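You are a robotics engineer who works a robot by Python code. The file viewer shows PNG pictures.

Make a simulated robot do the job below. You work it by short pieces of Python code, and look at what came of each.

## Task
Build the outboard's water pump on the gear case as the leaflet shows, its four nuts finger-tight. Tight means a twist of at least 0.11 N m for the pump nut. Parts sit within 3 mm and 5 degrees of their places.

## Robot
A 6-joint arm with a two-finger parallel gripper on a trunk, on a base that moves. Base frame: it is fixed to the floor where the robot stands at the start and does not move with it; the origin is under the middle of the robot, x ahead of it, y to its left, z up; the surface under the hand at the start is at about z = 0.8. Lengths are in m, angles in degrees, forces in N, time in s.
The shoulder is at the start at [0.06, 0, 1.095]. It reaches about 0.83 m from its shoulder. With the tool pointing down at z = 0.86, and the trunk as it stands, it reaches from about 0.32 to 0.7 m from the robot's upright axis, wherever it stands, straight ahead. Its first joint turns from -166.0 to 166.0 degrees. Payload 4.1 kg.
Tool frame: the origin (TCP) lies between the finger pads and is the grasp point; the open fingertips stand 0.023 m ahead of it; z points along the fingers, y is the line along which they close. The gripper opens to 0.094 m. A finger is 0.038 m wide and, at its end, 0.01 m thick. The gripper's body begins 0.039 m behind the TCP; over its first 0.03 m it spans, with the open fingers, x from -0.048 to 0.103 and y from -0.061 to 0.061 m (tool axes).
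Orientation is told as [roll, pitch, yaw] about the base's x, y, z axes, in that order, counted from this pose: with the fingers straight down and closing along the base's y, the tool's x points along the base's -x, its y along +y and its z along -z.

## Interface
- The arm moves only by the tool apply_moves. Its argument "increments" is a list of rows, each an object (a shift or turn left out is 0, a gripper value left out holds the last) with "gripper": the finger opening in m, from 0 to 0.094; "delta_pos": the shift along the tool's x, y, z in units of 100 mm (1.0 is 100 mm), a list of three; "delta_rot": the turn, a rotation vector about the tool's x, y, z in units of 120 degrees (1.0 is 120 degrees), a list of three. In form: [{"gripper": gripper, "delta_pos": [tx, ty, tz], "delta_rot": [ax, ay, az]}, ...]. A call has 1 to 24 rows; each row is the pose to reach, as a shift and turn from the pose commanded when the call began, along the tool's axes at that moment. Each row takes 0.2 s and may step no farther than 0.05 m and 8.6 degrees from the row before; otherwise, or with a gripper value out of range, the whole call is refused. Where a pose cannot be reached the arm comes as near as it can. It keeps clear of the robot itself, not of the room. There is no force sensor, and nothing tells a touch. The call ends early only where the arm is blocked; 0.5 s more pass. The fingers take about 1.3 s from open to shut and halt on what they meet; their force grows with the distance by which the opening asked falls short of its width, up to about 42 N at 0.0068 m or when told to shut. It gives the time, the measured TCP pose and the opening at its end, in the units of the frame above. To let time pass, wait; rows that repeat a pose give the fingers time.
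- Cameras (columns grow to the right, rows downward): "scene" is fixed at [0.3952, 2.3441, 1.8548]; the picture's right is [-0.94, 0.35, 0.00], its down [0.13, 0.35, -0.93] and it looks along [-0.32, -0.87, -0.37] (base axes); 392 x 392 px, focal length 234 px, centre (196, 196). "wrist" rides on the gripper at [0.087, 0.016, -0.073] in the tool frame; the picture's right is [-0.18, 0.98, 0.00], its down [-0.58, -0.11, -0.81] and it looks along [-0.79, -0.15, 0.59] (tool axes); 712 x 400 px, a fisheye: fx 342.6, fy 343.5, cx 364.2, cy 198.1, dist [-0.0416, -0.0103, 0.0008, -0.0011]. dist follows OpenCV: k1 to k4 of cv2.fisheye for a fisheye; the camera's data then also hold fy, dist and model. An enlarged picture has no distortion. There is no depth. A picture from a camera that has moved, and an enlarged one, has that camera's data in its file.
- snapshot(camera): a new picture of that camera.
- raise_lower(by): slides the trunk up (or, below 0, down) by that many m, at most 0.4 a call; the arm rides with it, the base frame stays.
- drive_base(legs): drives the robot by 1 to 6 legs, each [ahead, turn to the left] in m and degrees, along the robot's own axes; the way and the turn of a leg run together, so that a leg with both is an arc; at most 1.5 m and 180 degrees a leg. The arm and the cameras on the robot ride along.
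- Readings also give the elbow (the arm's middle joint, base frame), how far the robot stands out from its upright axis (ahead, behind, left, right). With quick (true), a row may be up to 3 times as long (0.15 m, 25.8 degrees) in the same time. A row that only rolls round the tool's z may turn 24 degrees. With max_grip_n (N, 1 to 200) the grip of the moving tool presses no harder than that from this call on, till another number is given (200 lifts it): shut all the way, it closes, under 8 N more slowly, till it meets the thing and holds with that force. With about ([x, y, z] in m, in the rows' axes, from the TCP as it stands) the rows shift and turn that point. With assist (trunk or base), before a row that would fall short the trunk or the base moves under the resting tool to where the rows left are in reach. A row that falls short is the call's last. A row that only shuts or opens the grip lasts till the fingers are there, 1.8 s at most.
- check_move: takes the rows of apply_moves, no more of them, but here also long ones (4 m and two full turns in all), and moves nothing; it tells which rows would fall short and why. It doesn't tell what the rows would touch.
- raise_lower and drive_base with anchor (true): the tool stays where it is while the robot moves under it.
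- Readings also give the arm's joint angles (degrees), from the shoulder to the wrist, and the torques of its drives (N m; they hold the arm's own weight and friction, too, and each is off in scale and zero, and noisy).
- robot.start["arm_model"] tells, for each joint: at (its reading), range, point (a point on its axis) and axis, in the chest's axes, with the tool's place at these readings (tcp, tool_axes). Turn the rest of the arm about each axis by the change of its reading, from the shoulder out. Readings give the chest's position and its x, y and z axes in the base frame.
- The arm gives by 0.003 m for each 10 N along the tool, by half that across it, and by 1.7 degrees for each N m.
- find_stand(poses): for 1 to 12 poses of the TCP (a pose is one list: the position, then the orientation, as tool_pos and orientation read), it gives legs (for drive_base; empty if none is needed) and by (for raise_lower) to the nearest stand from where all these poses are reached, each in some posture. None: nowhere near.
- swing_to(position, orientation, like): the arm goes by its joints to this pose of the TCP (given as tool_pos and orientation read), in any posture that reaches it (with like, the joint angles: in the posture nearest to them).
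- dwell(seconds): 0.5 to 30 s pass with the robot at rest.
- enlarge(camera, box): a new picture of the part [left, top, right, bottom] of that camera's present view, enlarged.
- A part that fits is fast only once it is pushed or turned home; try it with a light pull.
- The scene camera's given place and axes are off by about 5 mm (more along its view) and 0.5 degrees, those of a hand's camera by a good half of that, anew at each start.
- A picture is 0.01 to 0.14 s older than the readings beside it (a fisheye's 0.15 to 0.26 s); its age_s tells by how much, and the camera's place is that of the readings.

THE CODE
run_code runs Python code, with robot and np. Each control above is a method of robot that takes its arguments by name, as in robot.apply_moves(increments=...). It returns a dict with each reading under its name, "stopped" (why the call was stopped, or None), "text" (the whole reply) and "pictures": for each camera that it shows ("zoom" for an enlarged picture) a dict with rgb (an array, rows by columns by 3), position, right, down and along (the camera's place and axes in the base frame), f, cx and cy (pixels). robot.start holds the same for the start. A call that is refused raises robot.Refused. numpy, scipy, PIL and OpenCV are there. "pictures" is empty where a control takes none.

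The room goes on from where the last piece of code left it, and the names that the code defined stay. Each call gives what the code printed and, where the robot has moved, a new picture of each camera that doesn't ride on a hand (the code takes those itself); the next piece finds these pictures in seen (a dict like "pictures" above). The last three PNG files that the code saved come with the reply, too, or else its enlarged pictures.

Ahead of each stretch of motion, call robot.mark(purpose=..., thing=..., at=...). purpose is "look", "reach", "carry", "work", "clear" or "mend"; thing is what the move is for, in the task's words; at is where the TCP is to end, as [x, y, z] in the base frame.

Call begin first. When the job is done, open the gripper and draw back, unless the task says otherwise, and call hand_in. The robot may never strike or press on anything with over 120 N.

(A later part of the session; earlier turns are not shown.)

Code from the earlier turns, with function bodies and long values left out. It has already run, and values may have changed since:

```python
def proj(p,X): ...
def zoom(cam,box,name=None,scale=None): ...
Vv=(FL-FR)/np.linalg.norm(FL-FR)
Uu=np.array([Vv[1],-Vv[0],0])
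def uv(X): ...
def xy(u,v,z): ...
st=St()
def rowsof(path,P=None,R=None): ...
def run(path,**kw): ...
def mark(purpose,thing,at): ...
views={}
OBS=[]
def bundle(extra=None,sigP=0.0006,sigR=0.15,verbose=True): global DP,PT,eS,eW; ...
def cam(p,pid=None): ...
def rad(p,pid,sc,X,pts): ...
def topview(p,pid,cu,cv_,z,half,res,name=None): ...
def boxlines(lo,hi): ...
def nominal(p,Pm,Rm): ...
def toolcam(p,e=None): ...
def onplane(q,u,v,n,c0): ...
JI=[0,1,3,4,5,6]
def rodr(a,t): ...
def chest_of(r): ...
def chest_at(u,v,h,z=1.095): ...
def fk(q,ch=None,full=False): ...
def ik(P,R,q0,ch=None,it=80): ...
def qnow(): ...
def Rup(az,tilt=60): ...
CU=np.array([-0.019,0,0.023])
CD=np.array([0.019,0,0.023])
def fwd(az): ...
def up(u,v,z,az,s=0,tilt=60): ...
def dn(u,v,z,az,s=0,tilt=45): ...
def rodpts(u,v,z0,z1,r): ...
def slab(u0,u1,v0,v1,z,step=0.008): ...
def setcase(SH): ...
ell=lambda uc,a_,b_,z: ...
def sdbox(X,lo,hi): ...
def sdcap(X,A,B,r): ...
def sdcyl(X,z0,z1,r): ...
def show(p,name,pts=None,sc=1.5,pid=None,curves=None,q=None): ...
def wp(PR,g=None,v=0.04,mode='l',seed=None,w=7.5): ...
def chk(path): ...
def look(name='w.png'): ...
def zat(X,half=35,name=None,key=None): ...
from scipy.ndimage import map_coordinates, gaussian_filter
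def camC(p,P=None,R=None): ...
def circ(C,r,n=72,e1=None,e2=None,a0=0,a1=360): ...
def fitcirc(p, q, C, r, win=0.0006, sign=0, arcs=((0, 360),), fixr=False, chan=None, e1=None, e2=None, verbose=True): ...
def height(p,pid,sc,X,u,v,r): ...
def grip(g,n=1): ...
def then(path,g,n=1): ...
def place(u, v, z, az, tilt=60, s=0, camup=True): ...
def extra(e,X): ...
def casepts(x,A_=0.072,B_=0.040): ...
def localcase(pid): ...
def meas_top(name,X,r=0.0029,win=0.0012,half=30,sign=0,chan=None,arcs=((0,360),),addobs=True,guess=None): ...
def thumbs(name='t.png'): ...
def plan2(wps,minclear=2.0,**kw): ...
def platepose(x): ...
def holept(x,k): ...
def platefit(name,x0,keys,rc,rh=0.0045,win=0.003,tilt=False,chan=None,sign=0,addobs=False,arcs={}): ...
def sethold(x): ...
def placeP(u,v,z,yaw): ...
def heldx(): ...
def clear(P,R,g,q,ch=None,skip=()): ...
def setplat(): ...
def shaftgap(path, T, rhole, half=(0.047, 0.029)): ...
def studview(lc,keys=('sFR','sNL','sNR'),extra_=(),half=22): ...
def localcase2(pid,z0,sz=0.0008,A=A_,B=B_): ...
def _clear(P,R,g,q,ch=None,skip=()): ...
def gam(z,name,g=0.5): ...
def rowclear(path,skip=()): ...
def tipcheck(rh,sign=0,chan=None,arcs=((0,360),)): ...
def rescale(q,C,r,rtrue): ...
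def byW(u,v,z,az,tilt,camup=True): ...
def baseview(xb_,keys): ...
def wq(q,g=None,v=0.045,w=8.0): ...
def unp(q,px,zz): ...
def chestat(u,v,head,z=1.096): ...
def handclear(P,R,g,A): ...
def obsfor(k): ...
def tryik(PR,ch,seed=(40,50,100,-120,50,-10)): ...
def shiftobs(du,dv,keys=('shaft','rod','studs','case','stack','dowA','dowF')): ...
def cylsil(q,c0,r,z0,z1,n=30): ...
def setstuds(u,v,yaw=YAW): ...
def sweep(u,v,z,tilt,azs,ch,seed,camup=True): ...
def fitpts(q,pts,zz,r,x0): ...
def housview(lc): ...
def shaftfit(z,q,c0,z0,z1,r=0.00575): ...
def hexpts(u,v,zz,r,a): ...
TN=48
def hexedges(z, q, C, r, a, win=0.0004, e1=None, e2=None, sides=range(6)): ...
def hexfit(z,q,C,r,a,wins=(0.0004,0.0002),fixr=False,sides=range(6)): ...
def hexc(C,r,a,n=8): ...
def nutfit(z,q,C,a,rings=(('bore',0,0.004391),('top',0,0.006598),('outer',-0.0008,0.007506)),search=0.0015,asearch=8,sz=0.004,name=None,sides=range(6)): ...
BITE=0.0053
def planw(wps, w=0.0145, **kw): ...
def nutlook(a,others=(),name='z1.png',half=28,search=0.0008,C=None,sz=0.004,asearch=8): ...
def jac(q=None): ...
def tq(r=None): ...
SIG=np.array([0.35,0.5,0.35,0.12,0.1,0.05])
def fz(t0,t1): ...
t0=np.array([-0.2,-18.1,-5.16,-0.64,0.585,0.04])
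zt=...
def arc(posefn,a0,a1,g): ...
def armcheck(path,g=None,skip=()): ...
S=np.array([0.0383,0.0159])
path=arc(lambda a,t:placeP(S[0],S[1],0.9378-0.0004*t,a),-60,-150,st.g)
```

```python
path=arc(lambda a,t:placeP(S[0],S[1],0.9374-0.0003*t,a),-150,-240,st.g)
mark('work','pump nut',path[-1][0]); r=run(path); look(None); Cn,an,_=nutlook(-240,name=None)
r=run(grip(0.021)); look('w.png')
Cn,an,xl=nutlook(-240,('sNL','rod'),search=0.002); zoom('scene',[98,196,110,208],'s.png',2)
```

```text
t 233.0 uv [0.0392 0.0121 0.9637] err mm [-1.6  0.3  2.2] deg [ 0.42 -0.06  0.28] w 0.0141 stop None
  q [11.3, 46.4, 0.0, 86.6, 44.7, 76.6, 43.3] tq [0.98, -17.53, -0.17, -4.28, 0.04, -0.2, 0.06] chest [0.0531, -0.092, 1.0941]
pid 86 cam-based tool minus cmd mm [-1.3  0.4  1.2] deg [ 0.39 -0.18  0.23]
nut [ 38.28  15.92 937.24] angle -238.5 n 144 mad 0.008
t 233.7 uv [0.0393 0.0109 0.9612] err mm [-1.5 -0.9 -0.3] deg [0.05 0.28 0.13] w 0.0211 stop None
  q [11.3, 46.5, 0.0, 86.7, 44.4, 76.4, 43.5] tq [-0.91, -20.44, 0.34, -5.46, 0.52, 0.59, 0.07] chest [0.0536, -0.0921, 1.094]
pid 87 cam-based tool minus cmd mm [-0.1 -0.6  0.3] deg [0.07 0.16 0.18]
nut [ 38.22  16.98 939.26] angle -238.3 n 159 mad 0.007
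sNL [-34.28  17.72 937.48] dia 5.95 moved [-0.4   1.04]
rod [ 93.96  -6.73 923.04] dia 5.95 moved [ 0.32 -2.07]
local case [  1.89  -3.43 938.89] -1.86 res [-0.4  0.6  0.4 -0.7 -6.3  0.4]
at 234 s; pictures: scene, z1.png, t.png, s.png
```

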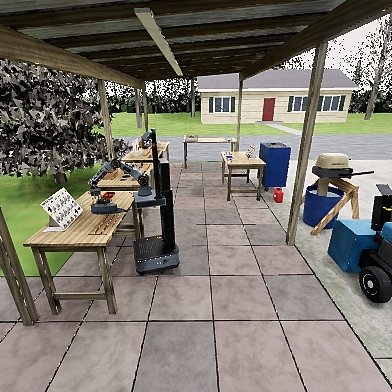

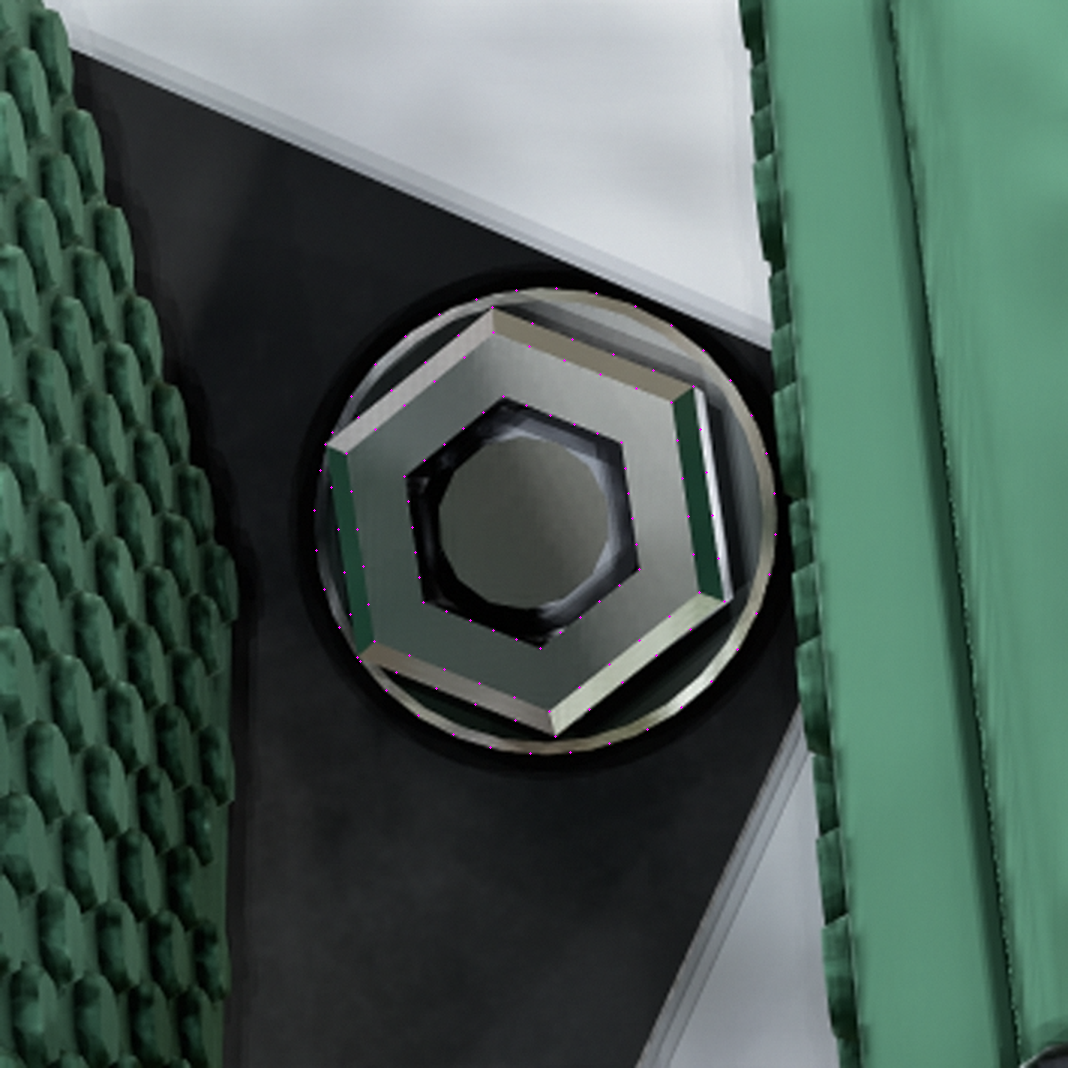

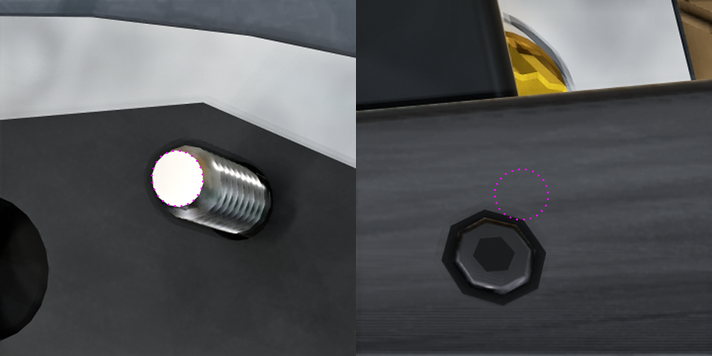

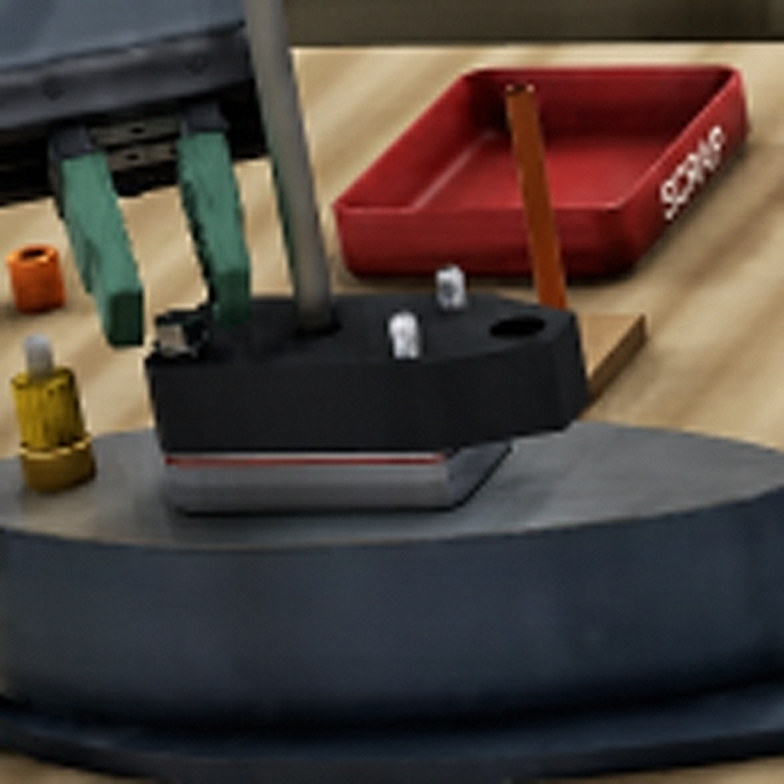

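```python
OBS[:]=[o for o in OBS if not(o[1]==st.pid and o[2]=='rod')]
def proud(Cn,key='n_top'):
    # height of the stud's tip over the nut's top, by parallax
    z=views[key]; q=camC(z); d=(Cn-q['position']); h=-d[2]; dh=d*[1,1,0]; L=np.linalg.norm(dh); best=None
    img=gaussian_filter(z['rgb'].astype(float),(1,1,0)); t=np.radians(np.arange(0,360,6.)); D=np.outer(np.cos(t),Uu)+np.outer(np.sin(t),Vv); dz=np.arange(-0.003,0.0055,0.0001)
    def samp(rr):
        px=proj(q,((Cn+dz[:,None]*[0,0,1.])[:,None,:]+rr*D[None]).reshape(-1,3))-0.5
        return np.stack([map_coordinates(img[...,c_],[px[:,1],px[:,0]],order=1,mode='nearest') for c_ in range(3)],-1).reshape(len(dz),len(t),3)
    sc=np.sqrt(np.linalg.norm(samp(0.00293+0.00008)-samp(0.00293-0.00008),axis=2)).mean(1); z0=dz[sc.argmax()]
    C,rr=fitcirc(z,q,Cn+[0,0,z0],0.00293,win=0.0002,verbose=False); e=(C-Cn)*[1,1,0]; al=e@dh/L
    out=z0+al*h/L; print('stud proud',round(out*1000,2),'side',round(np.cross(dh/L,e)[2]*1000,2),'dia',round(rr*2000,2)); return out
proud(Cn)
def Sat(tab,a): 
    ks=sorted(tab); return np.array([np.interp(a,ks,[tab[k][j] for k in ks]) for j in range(2)])
TAB={-60:(0.0383,0.0159),-150:(0.0383,0.0163),-240:(0.0382,0.0170)}
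zt=0.9390
path=arc(lambda a,t:up(*Sat(TAB,a),0.9320*(1-min(1,3*t))+(zt-BITE)*min(1,3*t),a,0,TN),-240,-60,0.021); armcheck(path,skip=('sFL',))
mark('work','pump nut',path[-1][0]); r=run(path); look('w.png')
Cn,an,_=nutlook(-60,search=0.002,C=xy(*Sat(TAB,-60),zt)); proud(Cn)
```

```text
stud proud -0.59 side -0.01 dia 5.89
rows 22 ik 0.01 least gap (3.1, 'tip', 'shaft') end q [-20.  41.  97. -55.  64. -47.]
t 238.6 uv [0.0338 0.0198 0.9622] err mm [-2.3  0.1 -1. ] deg [-0.22  0.09  0.41] w 0.0211 stop None
  q [-20.0, 40.5, 0.0, 97.9, -55.1, 64.1, -47.2] tq [0.21, -18.56, 0.35, -5.43, -0.57, 0.71, 0.07] chest [0.0536, -0.0921, 1.0941]
pid 88 cam-based tool minus cmd mm [-1.4 -0.5 -0.6] deg [-0.23  0.19  0.48]
nut [ 38.61  15.56 939.22] angle -58.1 n 154 mad 0.008
stud proud -0.81 side -0.0 dia 5.88
at 239 s; pictures: scene, w.png, z1.png
```

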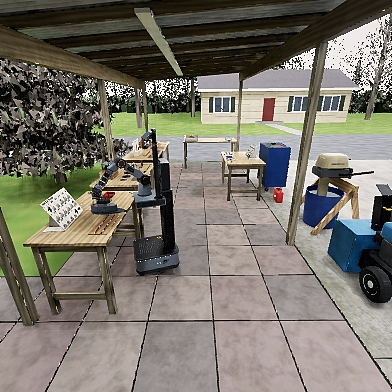

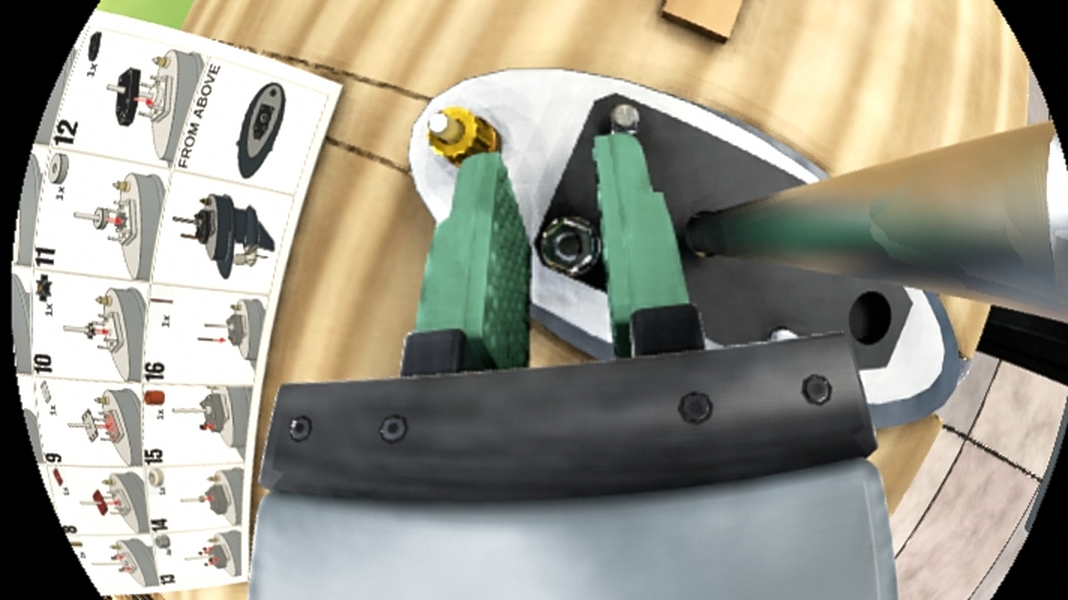

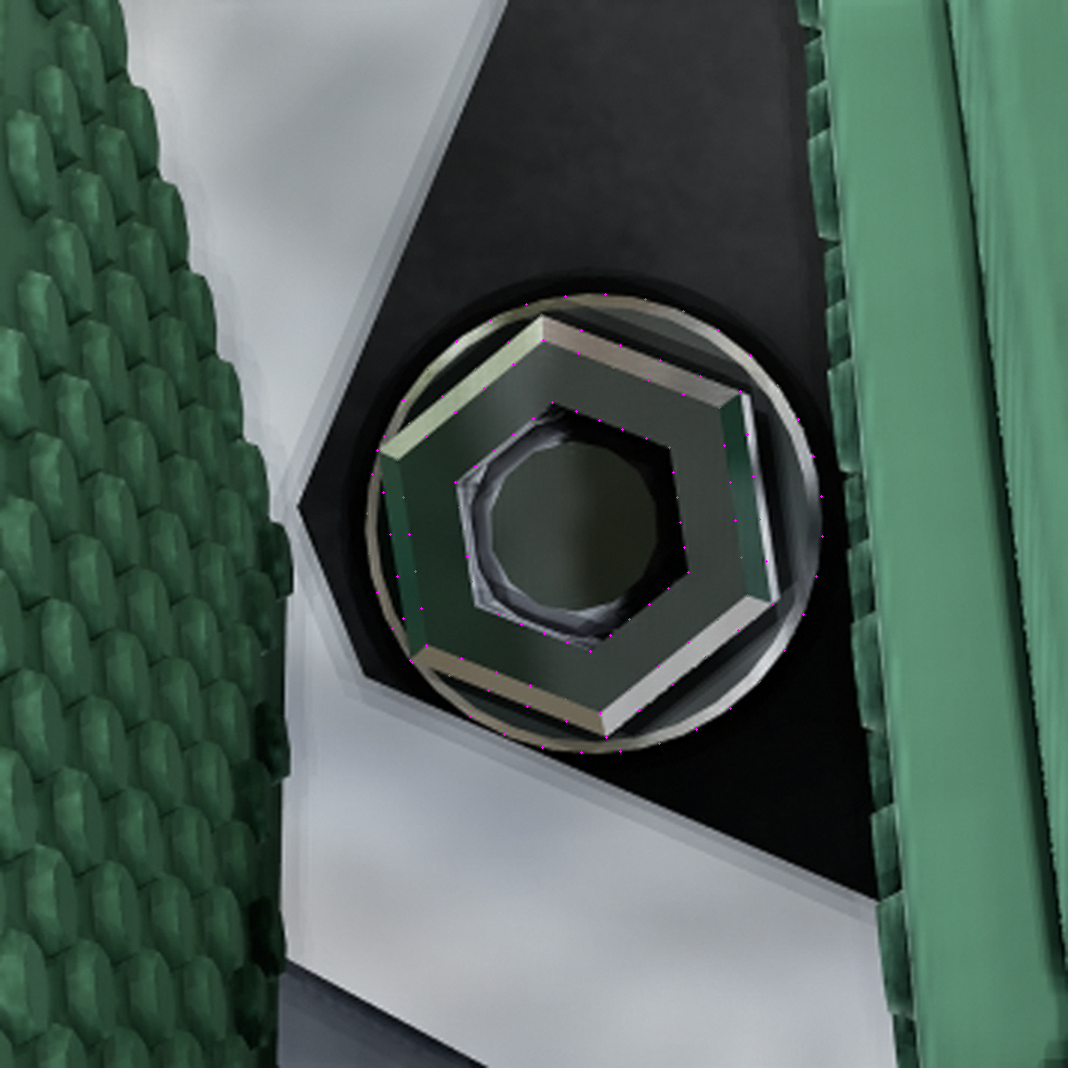

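```python
TAB[-60]=(0.0385,0.0157)
def stroke(TAB,a0,a1,z0,dz,tilt=None,pose=up,press=0.0008,gopen=0.021,opens=True):
    tilt=tilt or TN
    path=[(st.P,st.R,0.009)]+arc(lambda a,t:pose(*Sat(TAB,a),z0-BITE-dz*t-press*min(1,5*t),a,0,tilt),a0,a1,0.009)
    mark('work','pump nut',path[-1][0]); return run(then(path,gopen) if opens else path)
def swingback(TAB,a0,a1,z1,tilt=None,pose=up,gopen=0.021):
    tilt=tilt or TN; zc=(st.P+st.R@(CU if pose is up else CD))[2]
    path=arc(lambda a,t:pose(*Sat(TAB,a),zc+(z1-BITE-zc)*min(1,3*t),a,0,tilt),a0,a1,gopen)
    mark('work','pump nut',path[-1][0]); return run(path)
r=stroke(TAB,-60,-240,0.9390,0.0006); look('w.png')
Cn,an,_=nutlook(-238,search=0.002,C=xy(*Sat(TAB,-240),0.9386)); proud(Cn); zoom('scene',[98,196,110,208],'s.png',2)
```

```text
t 245.7 uv [0.039  0.0131 0.9608] err mm [-1.4 -0.1 -1. ] deg [0.18 0.1  0.13] w 0.0211 stop None
  q [11.1, 46.4, 0.0, 87.0, 44.8, 75.9, 43.4] tq [-0.72, -20.03, 0.08, -5.45, 0.68, 0.75, 0.05] chest [0.0537, -0.0922, 1.0941]
pid 89 cam-based tool minus cmd mm [-1.   1.4 -0.7] deg [ 0.21 -0.01 -0.04]
nut [ 38.42  16.4  939.36] angle -236.6 n 161 mad 0.008
stud proud 0.07 side 0.01 dia 5.88
at 246 s; pictures: scene, w.png, z1.png, s.png
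```

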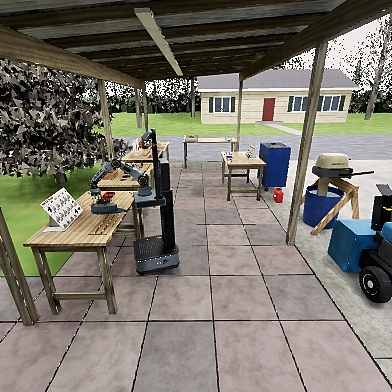

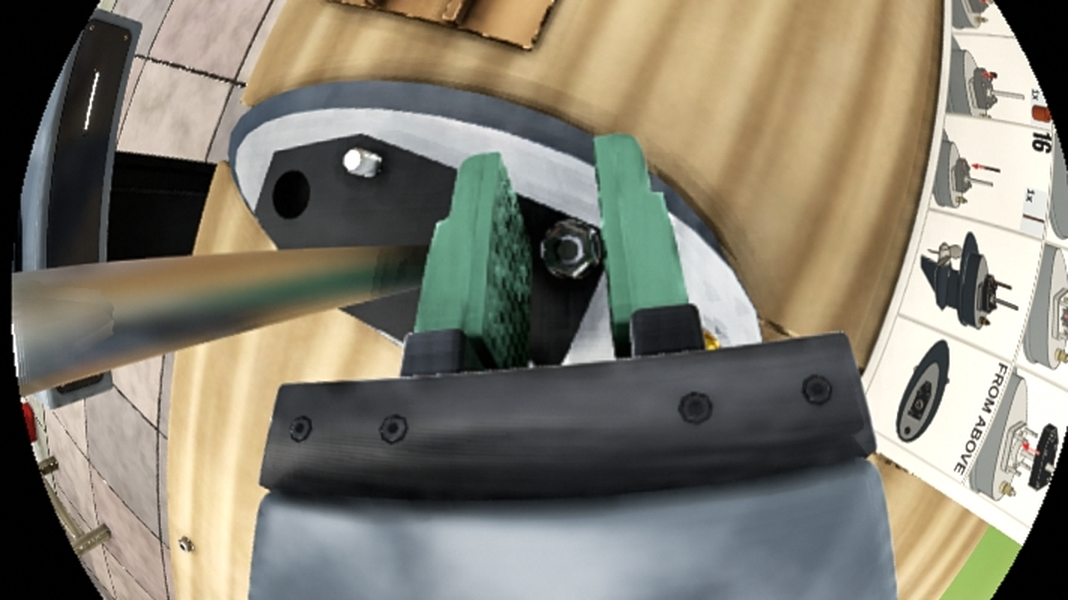

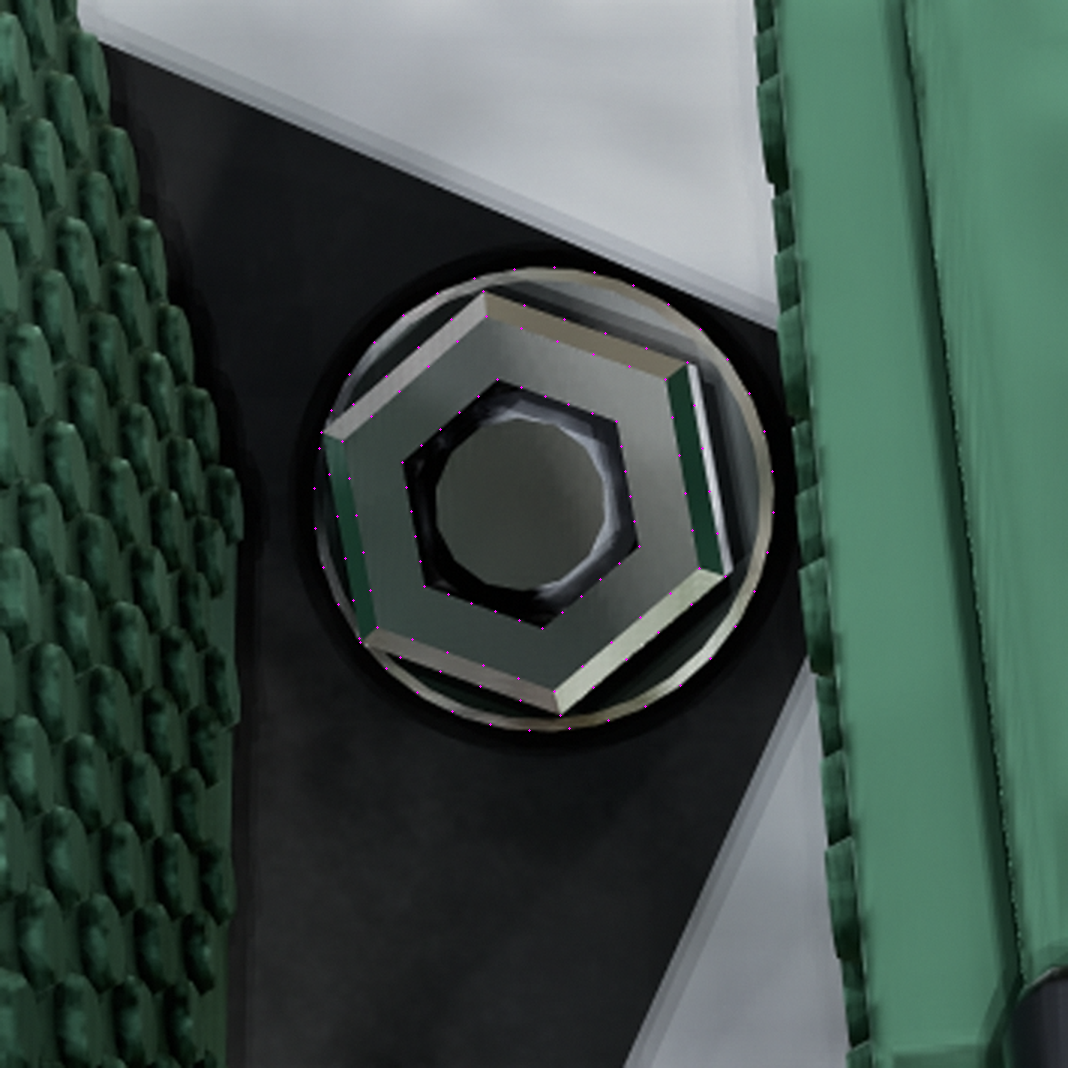

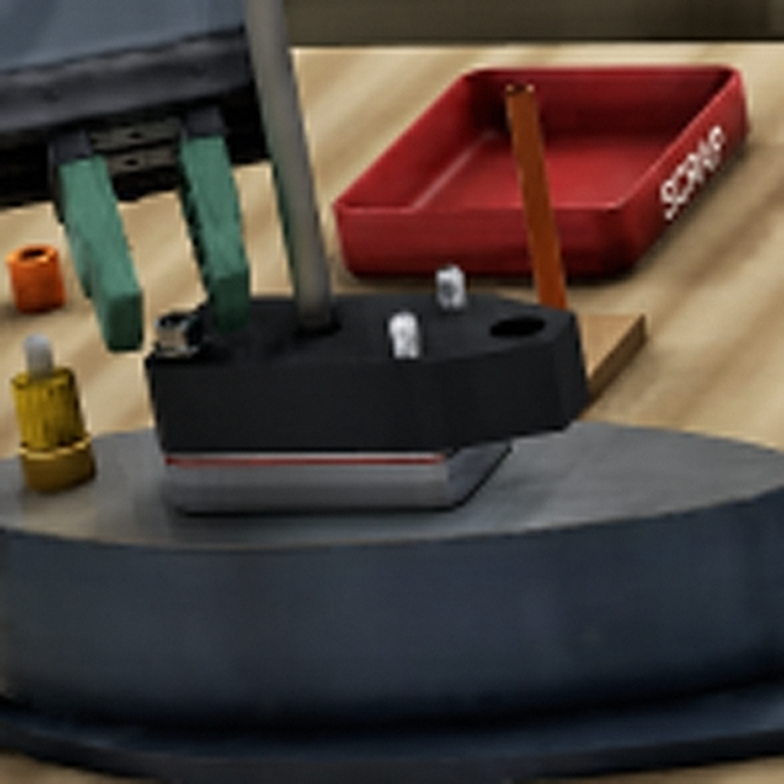

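```python
TAB[-240]=(0.0383,0.0166)
import io, contextlib
def quiet(f,*a,**k):
    with contextlib.redirect_stdout(io.StringIO()): return f(*a,**k)
def nutstate(TAB,a,zguess,name='z1.png',aguess=None):
    quiet(look,'w.png'); Cn,an,_=quiet(nutlook,a if aguess is None else aguess,search=0.0018,C=xy(*Sat(TAB,a),zguess),asearch=30,name=name,sz=0.002)
    pr=quiet(proud,Cn); rel=(an-a+30)%60-30
    print(f't {st.last["time"]} heading {a} nut {(uv(Cn)*1000).round(1)} rel angle {rel:.1f} proud {pr*1000:.2f} w {st.last["gripper_width"]}'); return Cn,rel,pr
ZS_=0.9387; pr=0.00007; rel=3.4
for i in range(4):
    quiet(swingback,TAB,-240,-60,ZS_-pr); Cn,rel0,pr0=nutstate(TAB,-60,ZS_-pr)
    assert np.linalg.norm(uv(Cn)[:2]-Sat(TAB,-60))<0.0013 and abs(Cn[2]-(ZS_-pr))<0.0016
    quiet(stroke,TAB,-60,-240,ZS_-pr,0.0006,press=0.0002); Cn,rel1,pr1=nutstate(TAB,-240,ZS_-pr-0.0006)
    slip=(rel1-rel0+10)%60-10; print('   slip',round(slip,1),'advance',round((pr1-pr)*1000,2))
    if slip>8 or pr1-pr<0.0003: break
    pr+=0.00062
zoom('scene',[98,196,110,208],'s.png',2)
```

```text
t 251.1 heading -60 nut [ 38.6  15.2 938.9] rel angle 3.6 proud -0.21 w 0.0211
t 257.7 heading -240 nut [ 37.6  16.8 938.8] rel angle 7.9 proud 0.62 w 0.0212
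   slip 4.3 advance 0.55
t 262.7 heading -60 nut [ 39.   15.4 939.2] rel angle 7.7 proud 0.37 w 0.0212
t 269.3 heading -240 nut [ 38.4  16.7 938.3] rel angle 29.3 proud 1.18 w 0.0212
   slip 21.6 advance 0.49
at 269 s; pictures: scene, w.png, z1.png, s.png
```

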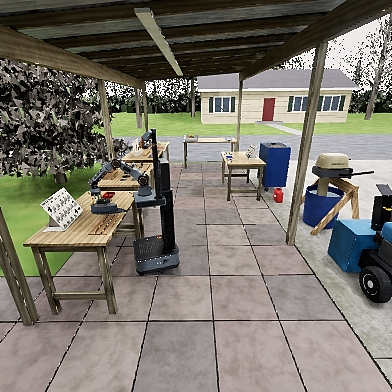

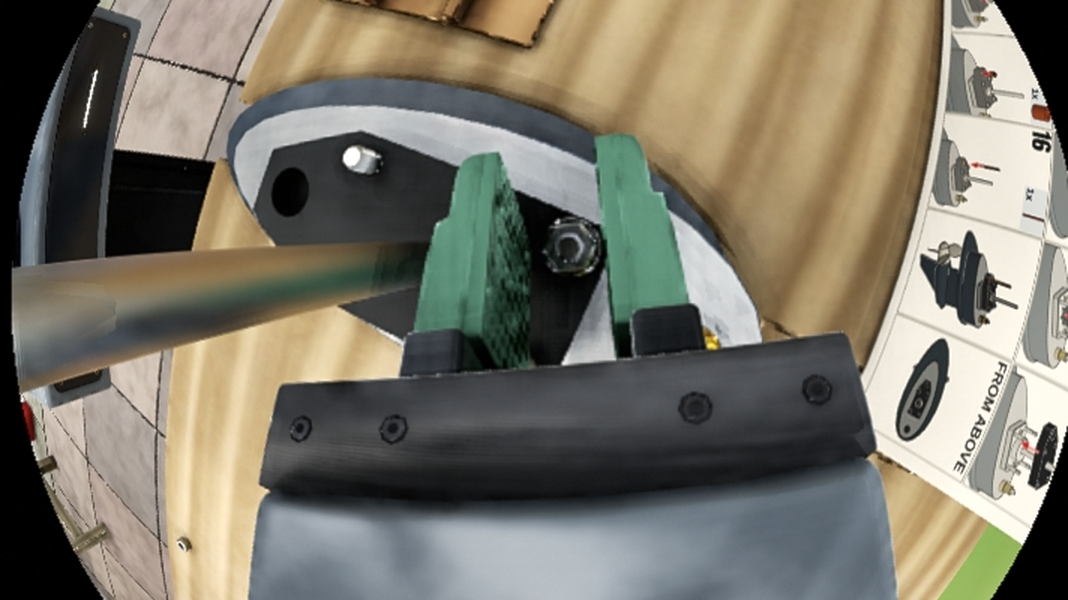

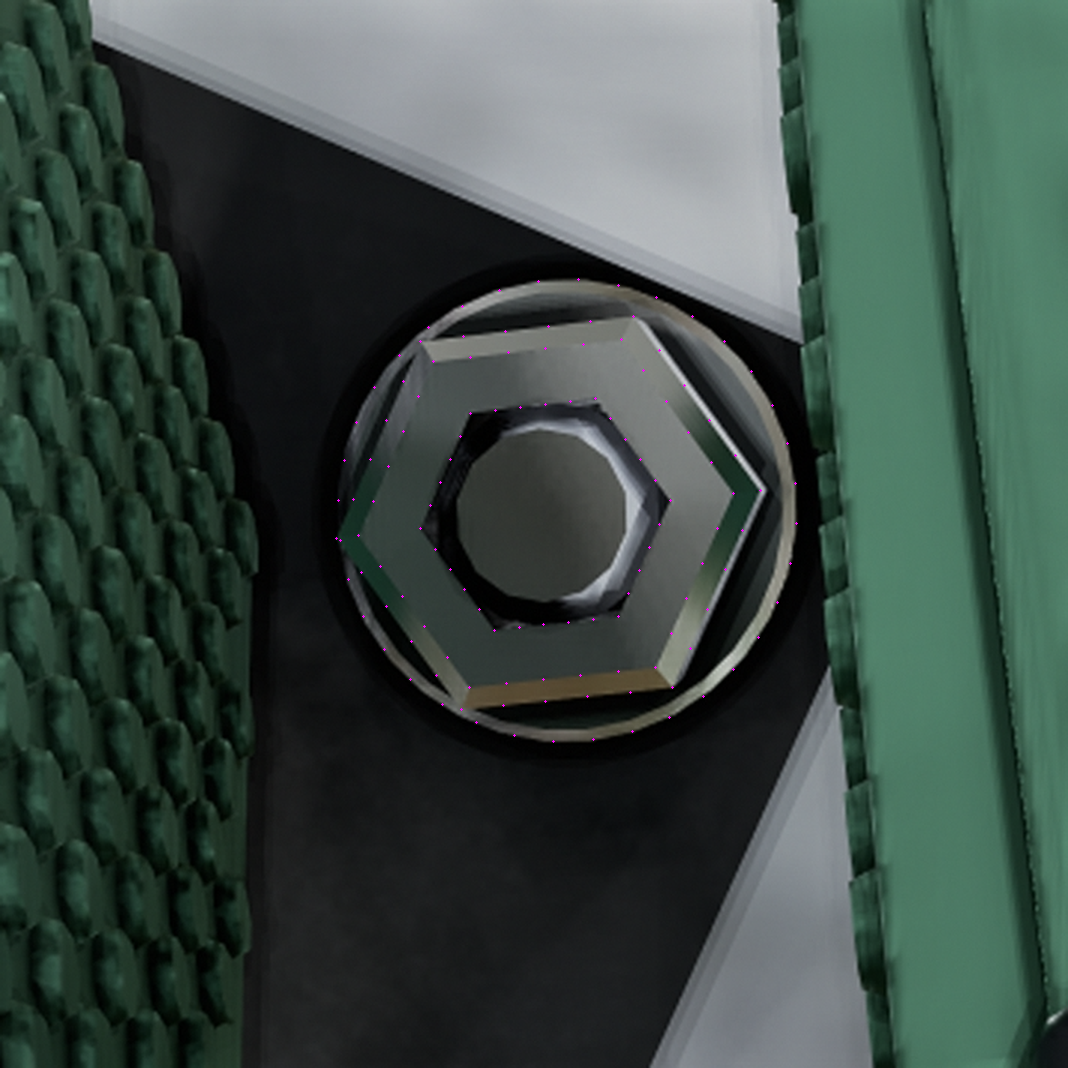

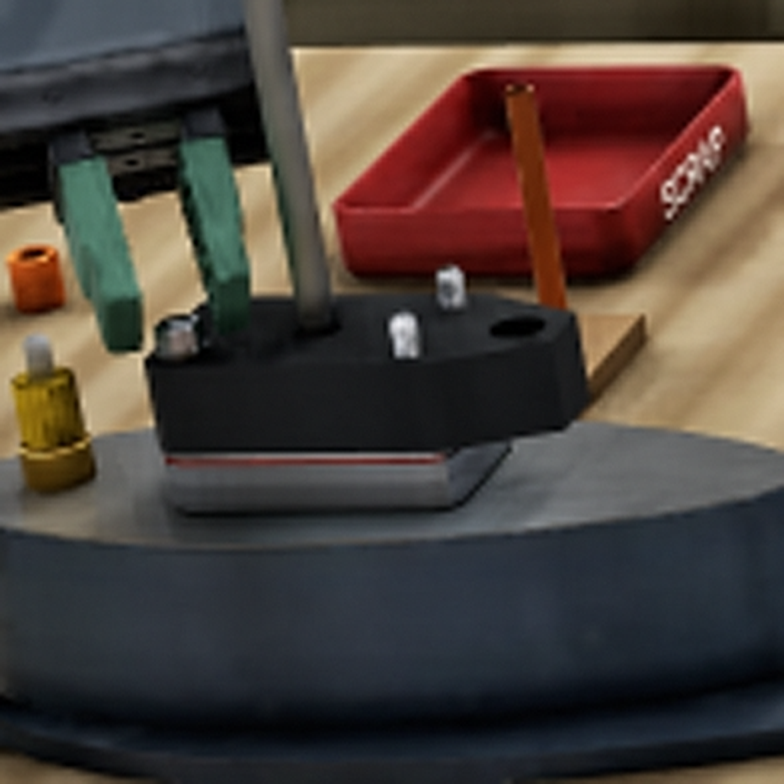

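```python
pr=0.00118
quiet(swingback,TAB,-240,-60,ZS_-pr); Cn,rel0,pr0=nutstate(TAB,-60,ZS_-pr)
r=stroke(TAB,-60,-240,ZS_-pr,0.0006,press=0.0002,opens=False); Cn,rel1,pr1=nutstate(TAB,-240,ZS_-pr-0.0006); zoom('scene',[98,196,110,208],'s.png',2)
```

```text
t 274.2 heading -60 nut [ 38.9  15.5 937.6] rel angle 29.2 proud 0.95 w 0.0212
t 280.0 uv [0.0402 0.0132 0.962 ] err mm [-0.3  0.4  1.1] deg [-0.28 -0.12 -0.41] w 0.0123 stop None
  q [11.1, 46.1, 0.0, 87.3, 44.7, 75.4, 43.7] tq [-2.37, -19.97, 0.14, -5.03, 1.33, 1.05, 0.11] chest [0.0541, -0.0918, 1.0948]
t 280.0 heading -240 nut [ 37.8  17.2 936.9] rel angle 29.9 proud 1.75 w 0.0123
at 280 s; pictures: scene, w.png, z1.png, s.png
```

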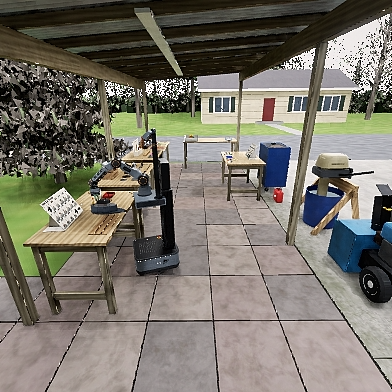

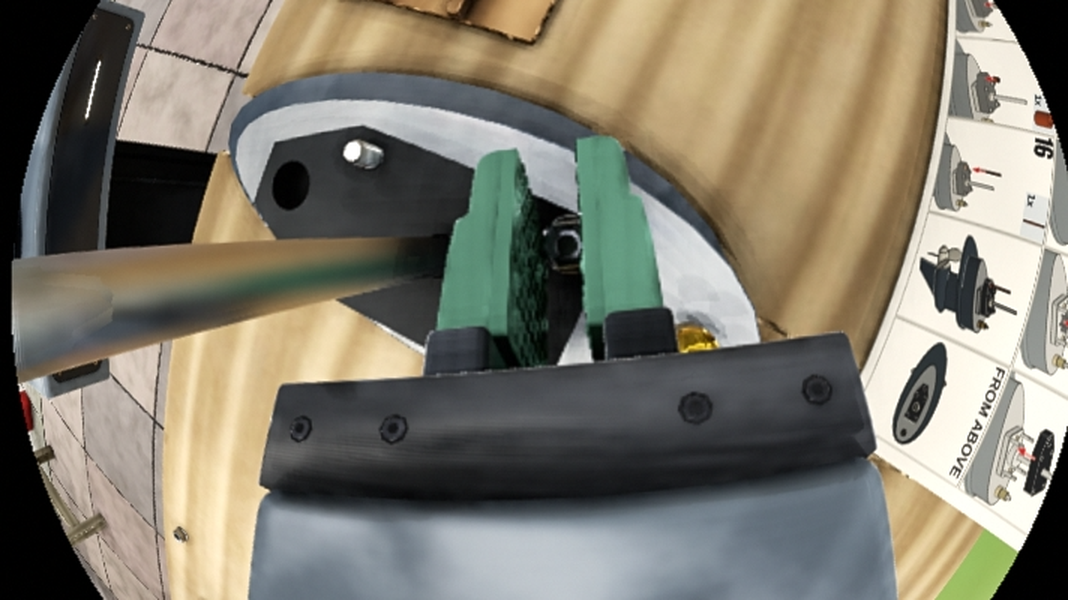

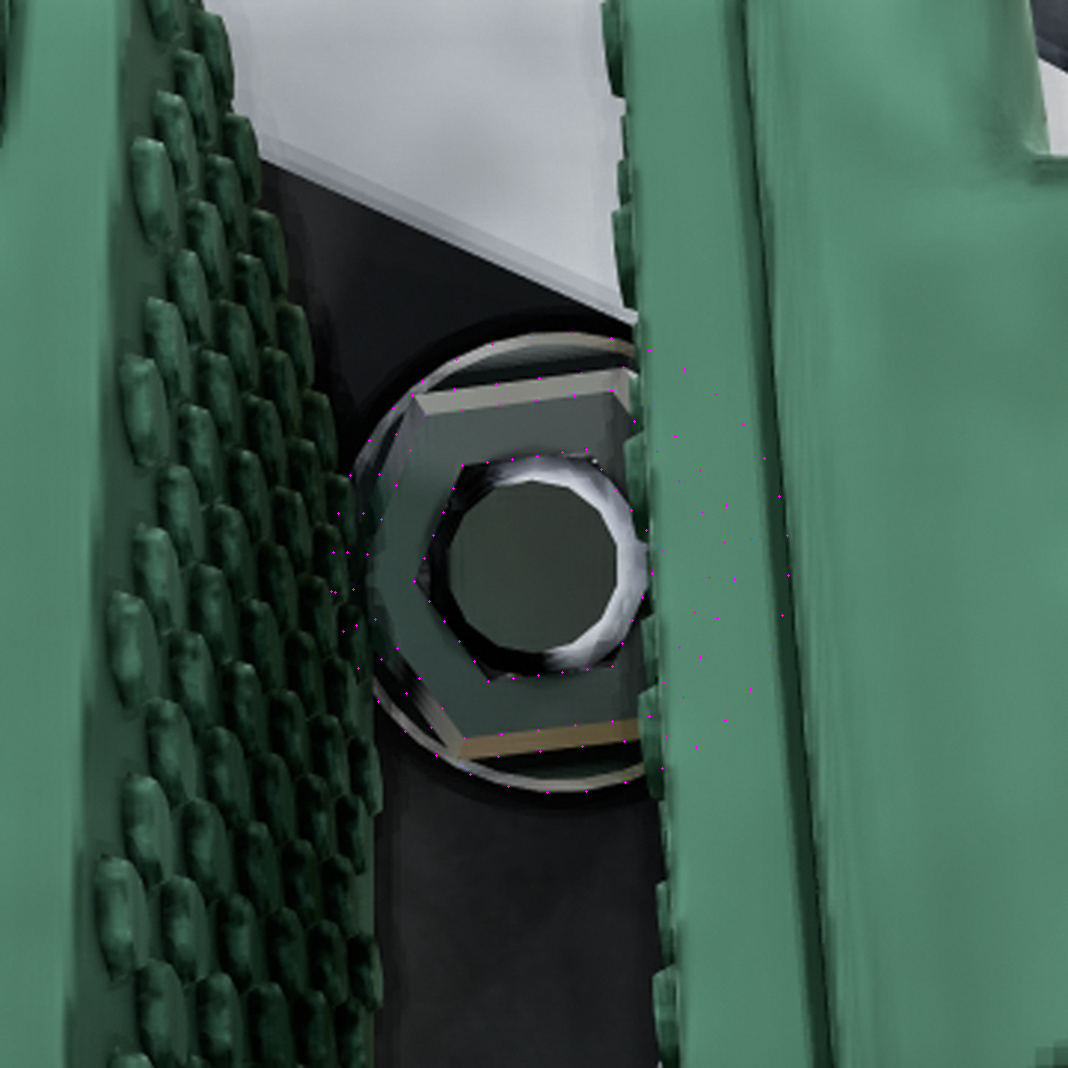

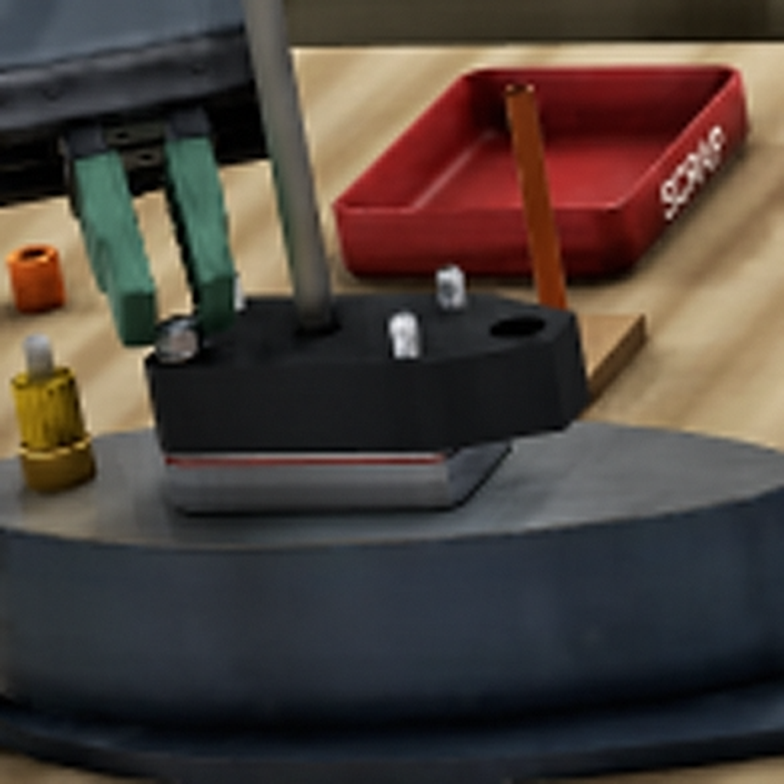

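```python
pr=0.0018; quiet(run,grip(0.021))
for i in range(5):
    quiet(swingback,TAB,-240,-60,ZS_-pr); Cn,rel0,pr0=nutstate(TAB,-60,ZS_-pr)
    assert np.linalg.norm(uv(Cn)[:2]-Sat(TAB,-60))<0.0013 and abs(Cn[2]-(ZS_-pr))<0.0018
    quiet(stroke,TAB,-60,-240,ZS_-pr,0.0006,press=0.0,opens=False); print('  ',tq(),st.last['gripper_width']); Cn,rel1,pr1=nutstate(TAB,-240,ZS_-pr-0.0006)
    slip=(rel1-30+10)%60-10; print('   slip',round(slip,1),'advance',round((pr1-pr)*1000,2))
    if slip>4 or pr1-pr<0.0004 or st.last['gripper_width']>0.0132: break
    pr+=0.00062; quiet(run,grip(0.021))
zoom('scene',[98,196,110,208],'s.png',2)
```

```text
t 286.1 heading -60 nut [ 38.8  15.5 937.1] rel angle 29.1 proud 1.57 w 0.0212
   [  0.08 -19.86  -5.95   0.81   0.39   0.09] 0.0122
t 291.8 heading -240 nut [ 37.4  16.  936.7] rel angle 29.9 proud 0.80 w 0.0122
   slip -0.1 advance -1.0
at 292 s; pictures: scene, w.png, z1.png, s.png
```

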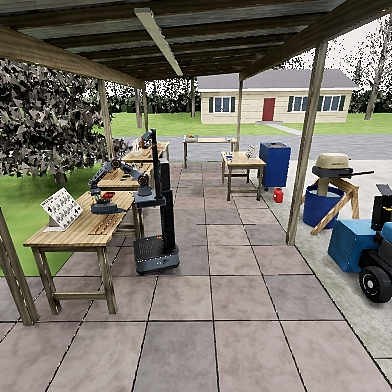

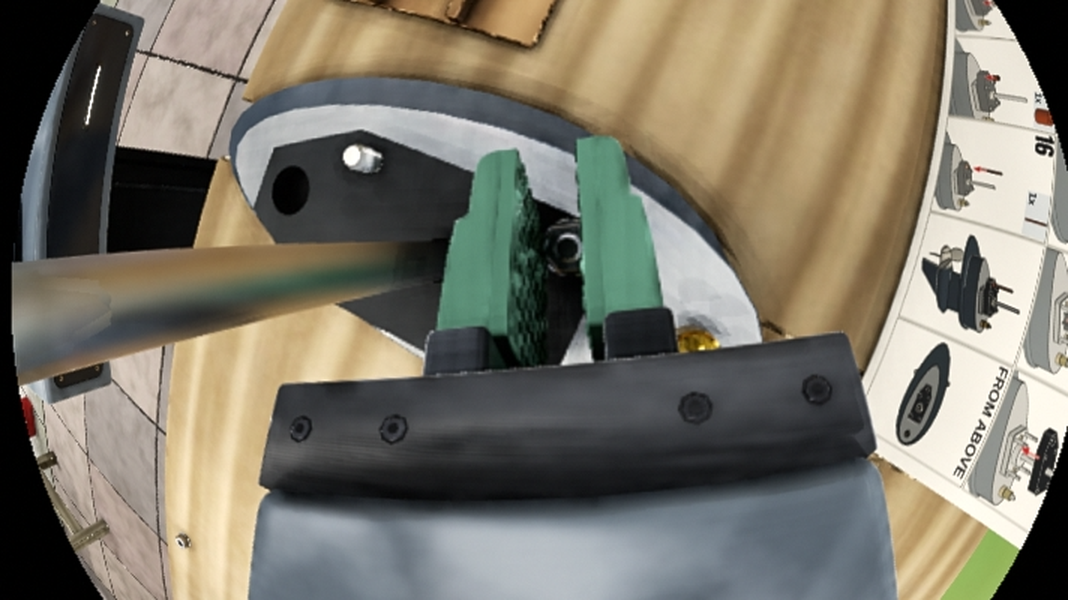

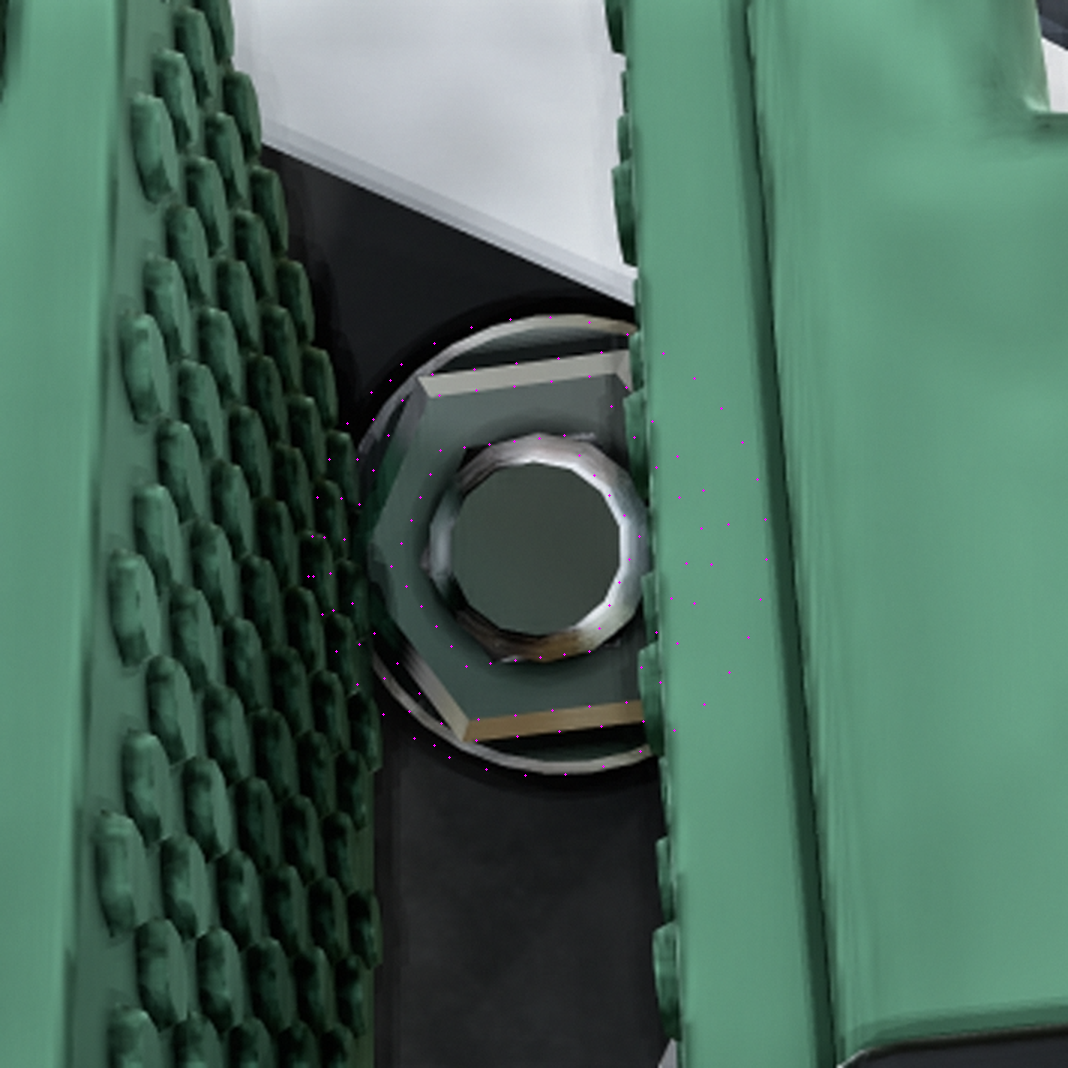

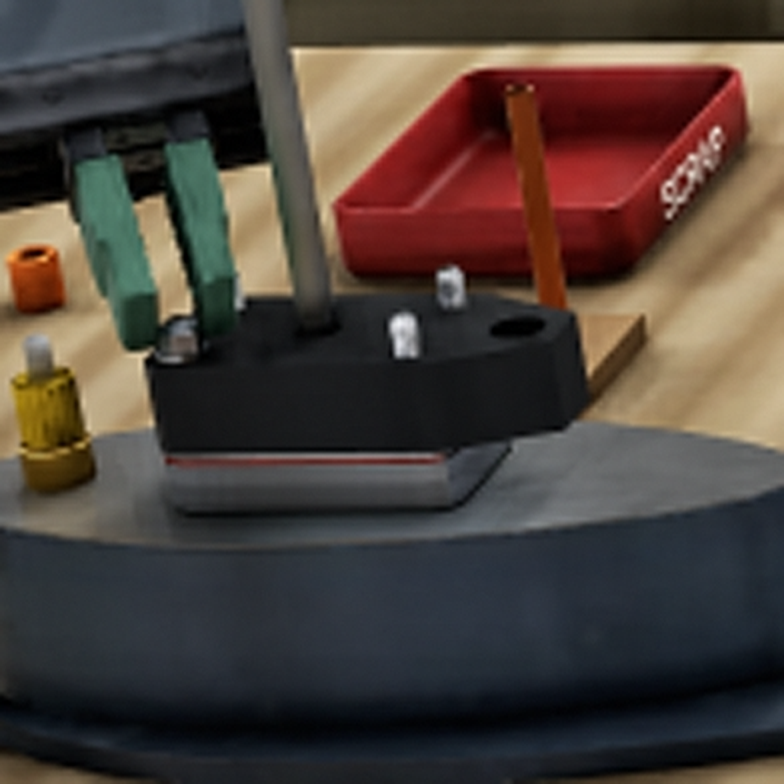

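```python
RINGS=(('top',0,0.006598),('outer',-0.0008,0.007506))
def nutstate(TAB,a,zguess,name='z1.png',ag=30,asearch=30):
    quiet(look,'w.png'); H=xy(*Sat(TAB,a),zguess); z=zat(H,28,key='n_top'); q=camC(z)
    Cn,an=quiet(nutfit,z,q,H,a+ag,rings=RINGS,search=0.0018,sz=0.002,asearch=asearch,name=name)
    pr=quiet(proud,Cn); rel=(an-a)%60
    print(f't {st.last["time"]} heading {a} nut {(uv(Cn)*1000).round(1)} rel angle {rel:.1f} proud {pr*1000:.2f} w {st.last["gripper_width"]}'); return Cn,rel,pr
quiet(run,grip(0.021)); Cn,rel1,pr=nutstate(TAB,-240,ZS_-0.0024)
assert 0.002<pr<0.0028
pr=0.0024
for i in range(4):
    quiet(swingback,TAB,-240,-60,ZS_-pr); Cn,rel0,pr0=nutstate(TAB,-60,ZS_-pr)
    assert np.linalg.norm(uv(Cn)[:2]-Sat(TAB,-60))<0.0013 and abs(Cn[2]-(ZS_-pr))<0.0018
    quiet(stroke,TAB,-60,-240,ZS_-pr,0.0006,press=0.0,opens=False); w_=st.last['gripper_width']; print('  ',tq(),w_)
    quiet(run,grip(0.021)); print('  ',tq()); Cn,rel1,pr1=nutstate(TAB,-240,ZS_-pr-0.0006)
    print('   advance',round((pr1-pr)*1000,2))
    if abs(rel1-30)>4 or pr1-pr<0.0004 or w_>0.0132: break
    pr+=0.00062
zoom('scene',[98,196,110,208],'s.png',2)
```

```text
t 292.8 heading -240 nut [ 37.4  17.4 936.7] rel angle 29.9 proud 2.47 w 0.0208
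t 297.6 heading -60 nut [ 37.8  16.2 936.6] rel angle 30.1 proud 2.30 w 0.0208
   [  0.76 -19.82  -5.65   0.56   0.35   0.12] 0.0123
   [ -0.61 -19.41  -5.08   0.65   0.57  -0.01]
t 304.4 heading -240 nut [ 37.1  17.6 935.2] rel angle 29.9 proud 3.18 w 0.0213
   advance 0.78
t 309.2 heading -60 nut [ 38.4  16.  936.1] rel angle 30.1 proud 2.81 w 0.0213
   [ -0.03 -19.92  -5.14   0.69   0.67   0.  ] 0.0122
   [ -0.27 -20.09  -5.5    0.65   0.72  -0.02]
t 316.7 heading -240 nut [ 38.1  16.4 936. ] rel angle 31.7 proud 3.63 w 0.0211
   advance 0.61
t 321.6 heading -60 nut [ 38.2  16.2 936. ] rel angle 31.7 proud 3.23 w 0.0211
   [  0.35 -18.85  -5.74   0.47   0.57  -0.01] 0.0125
   [ -0.64 -19.49  -5.66   0.5    0.73   0.04]
t 328.3 heading -240 nut [ 38.   16.9 935.8] rel angle 23.4 proud 4.00 w 0.021
   advance 0.36
at 328 s; pictures: scene, w.png, z1.png, s.png
```

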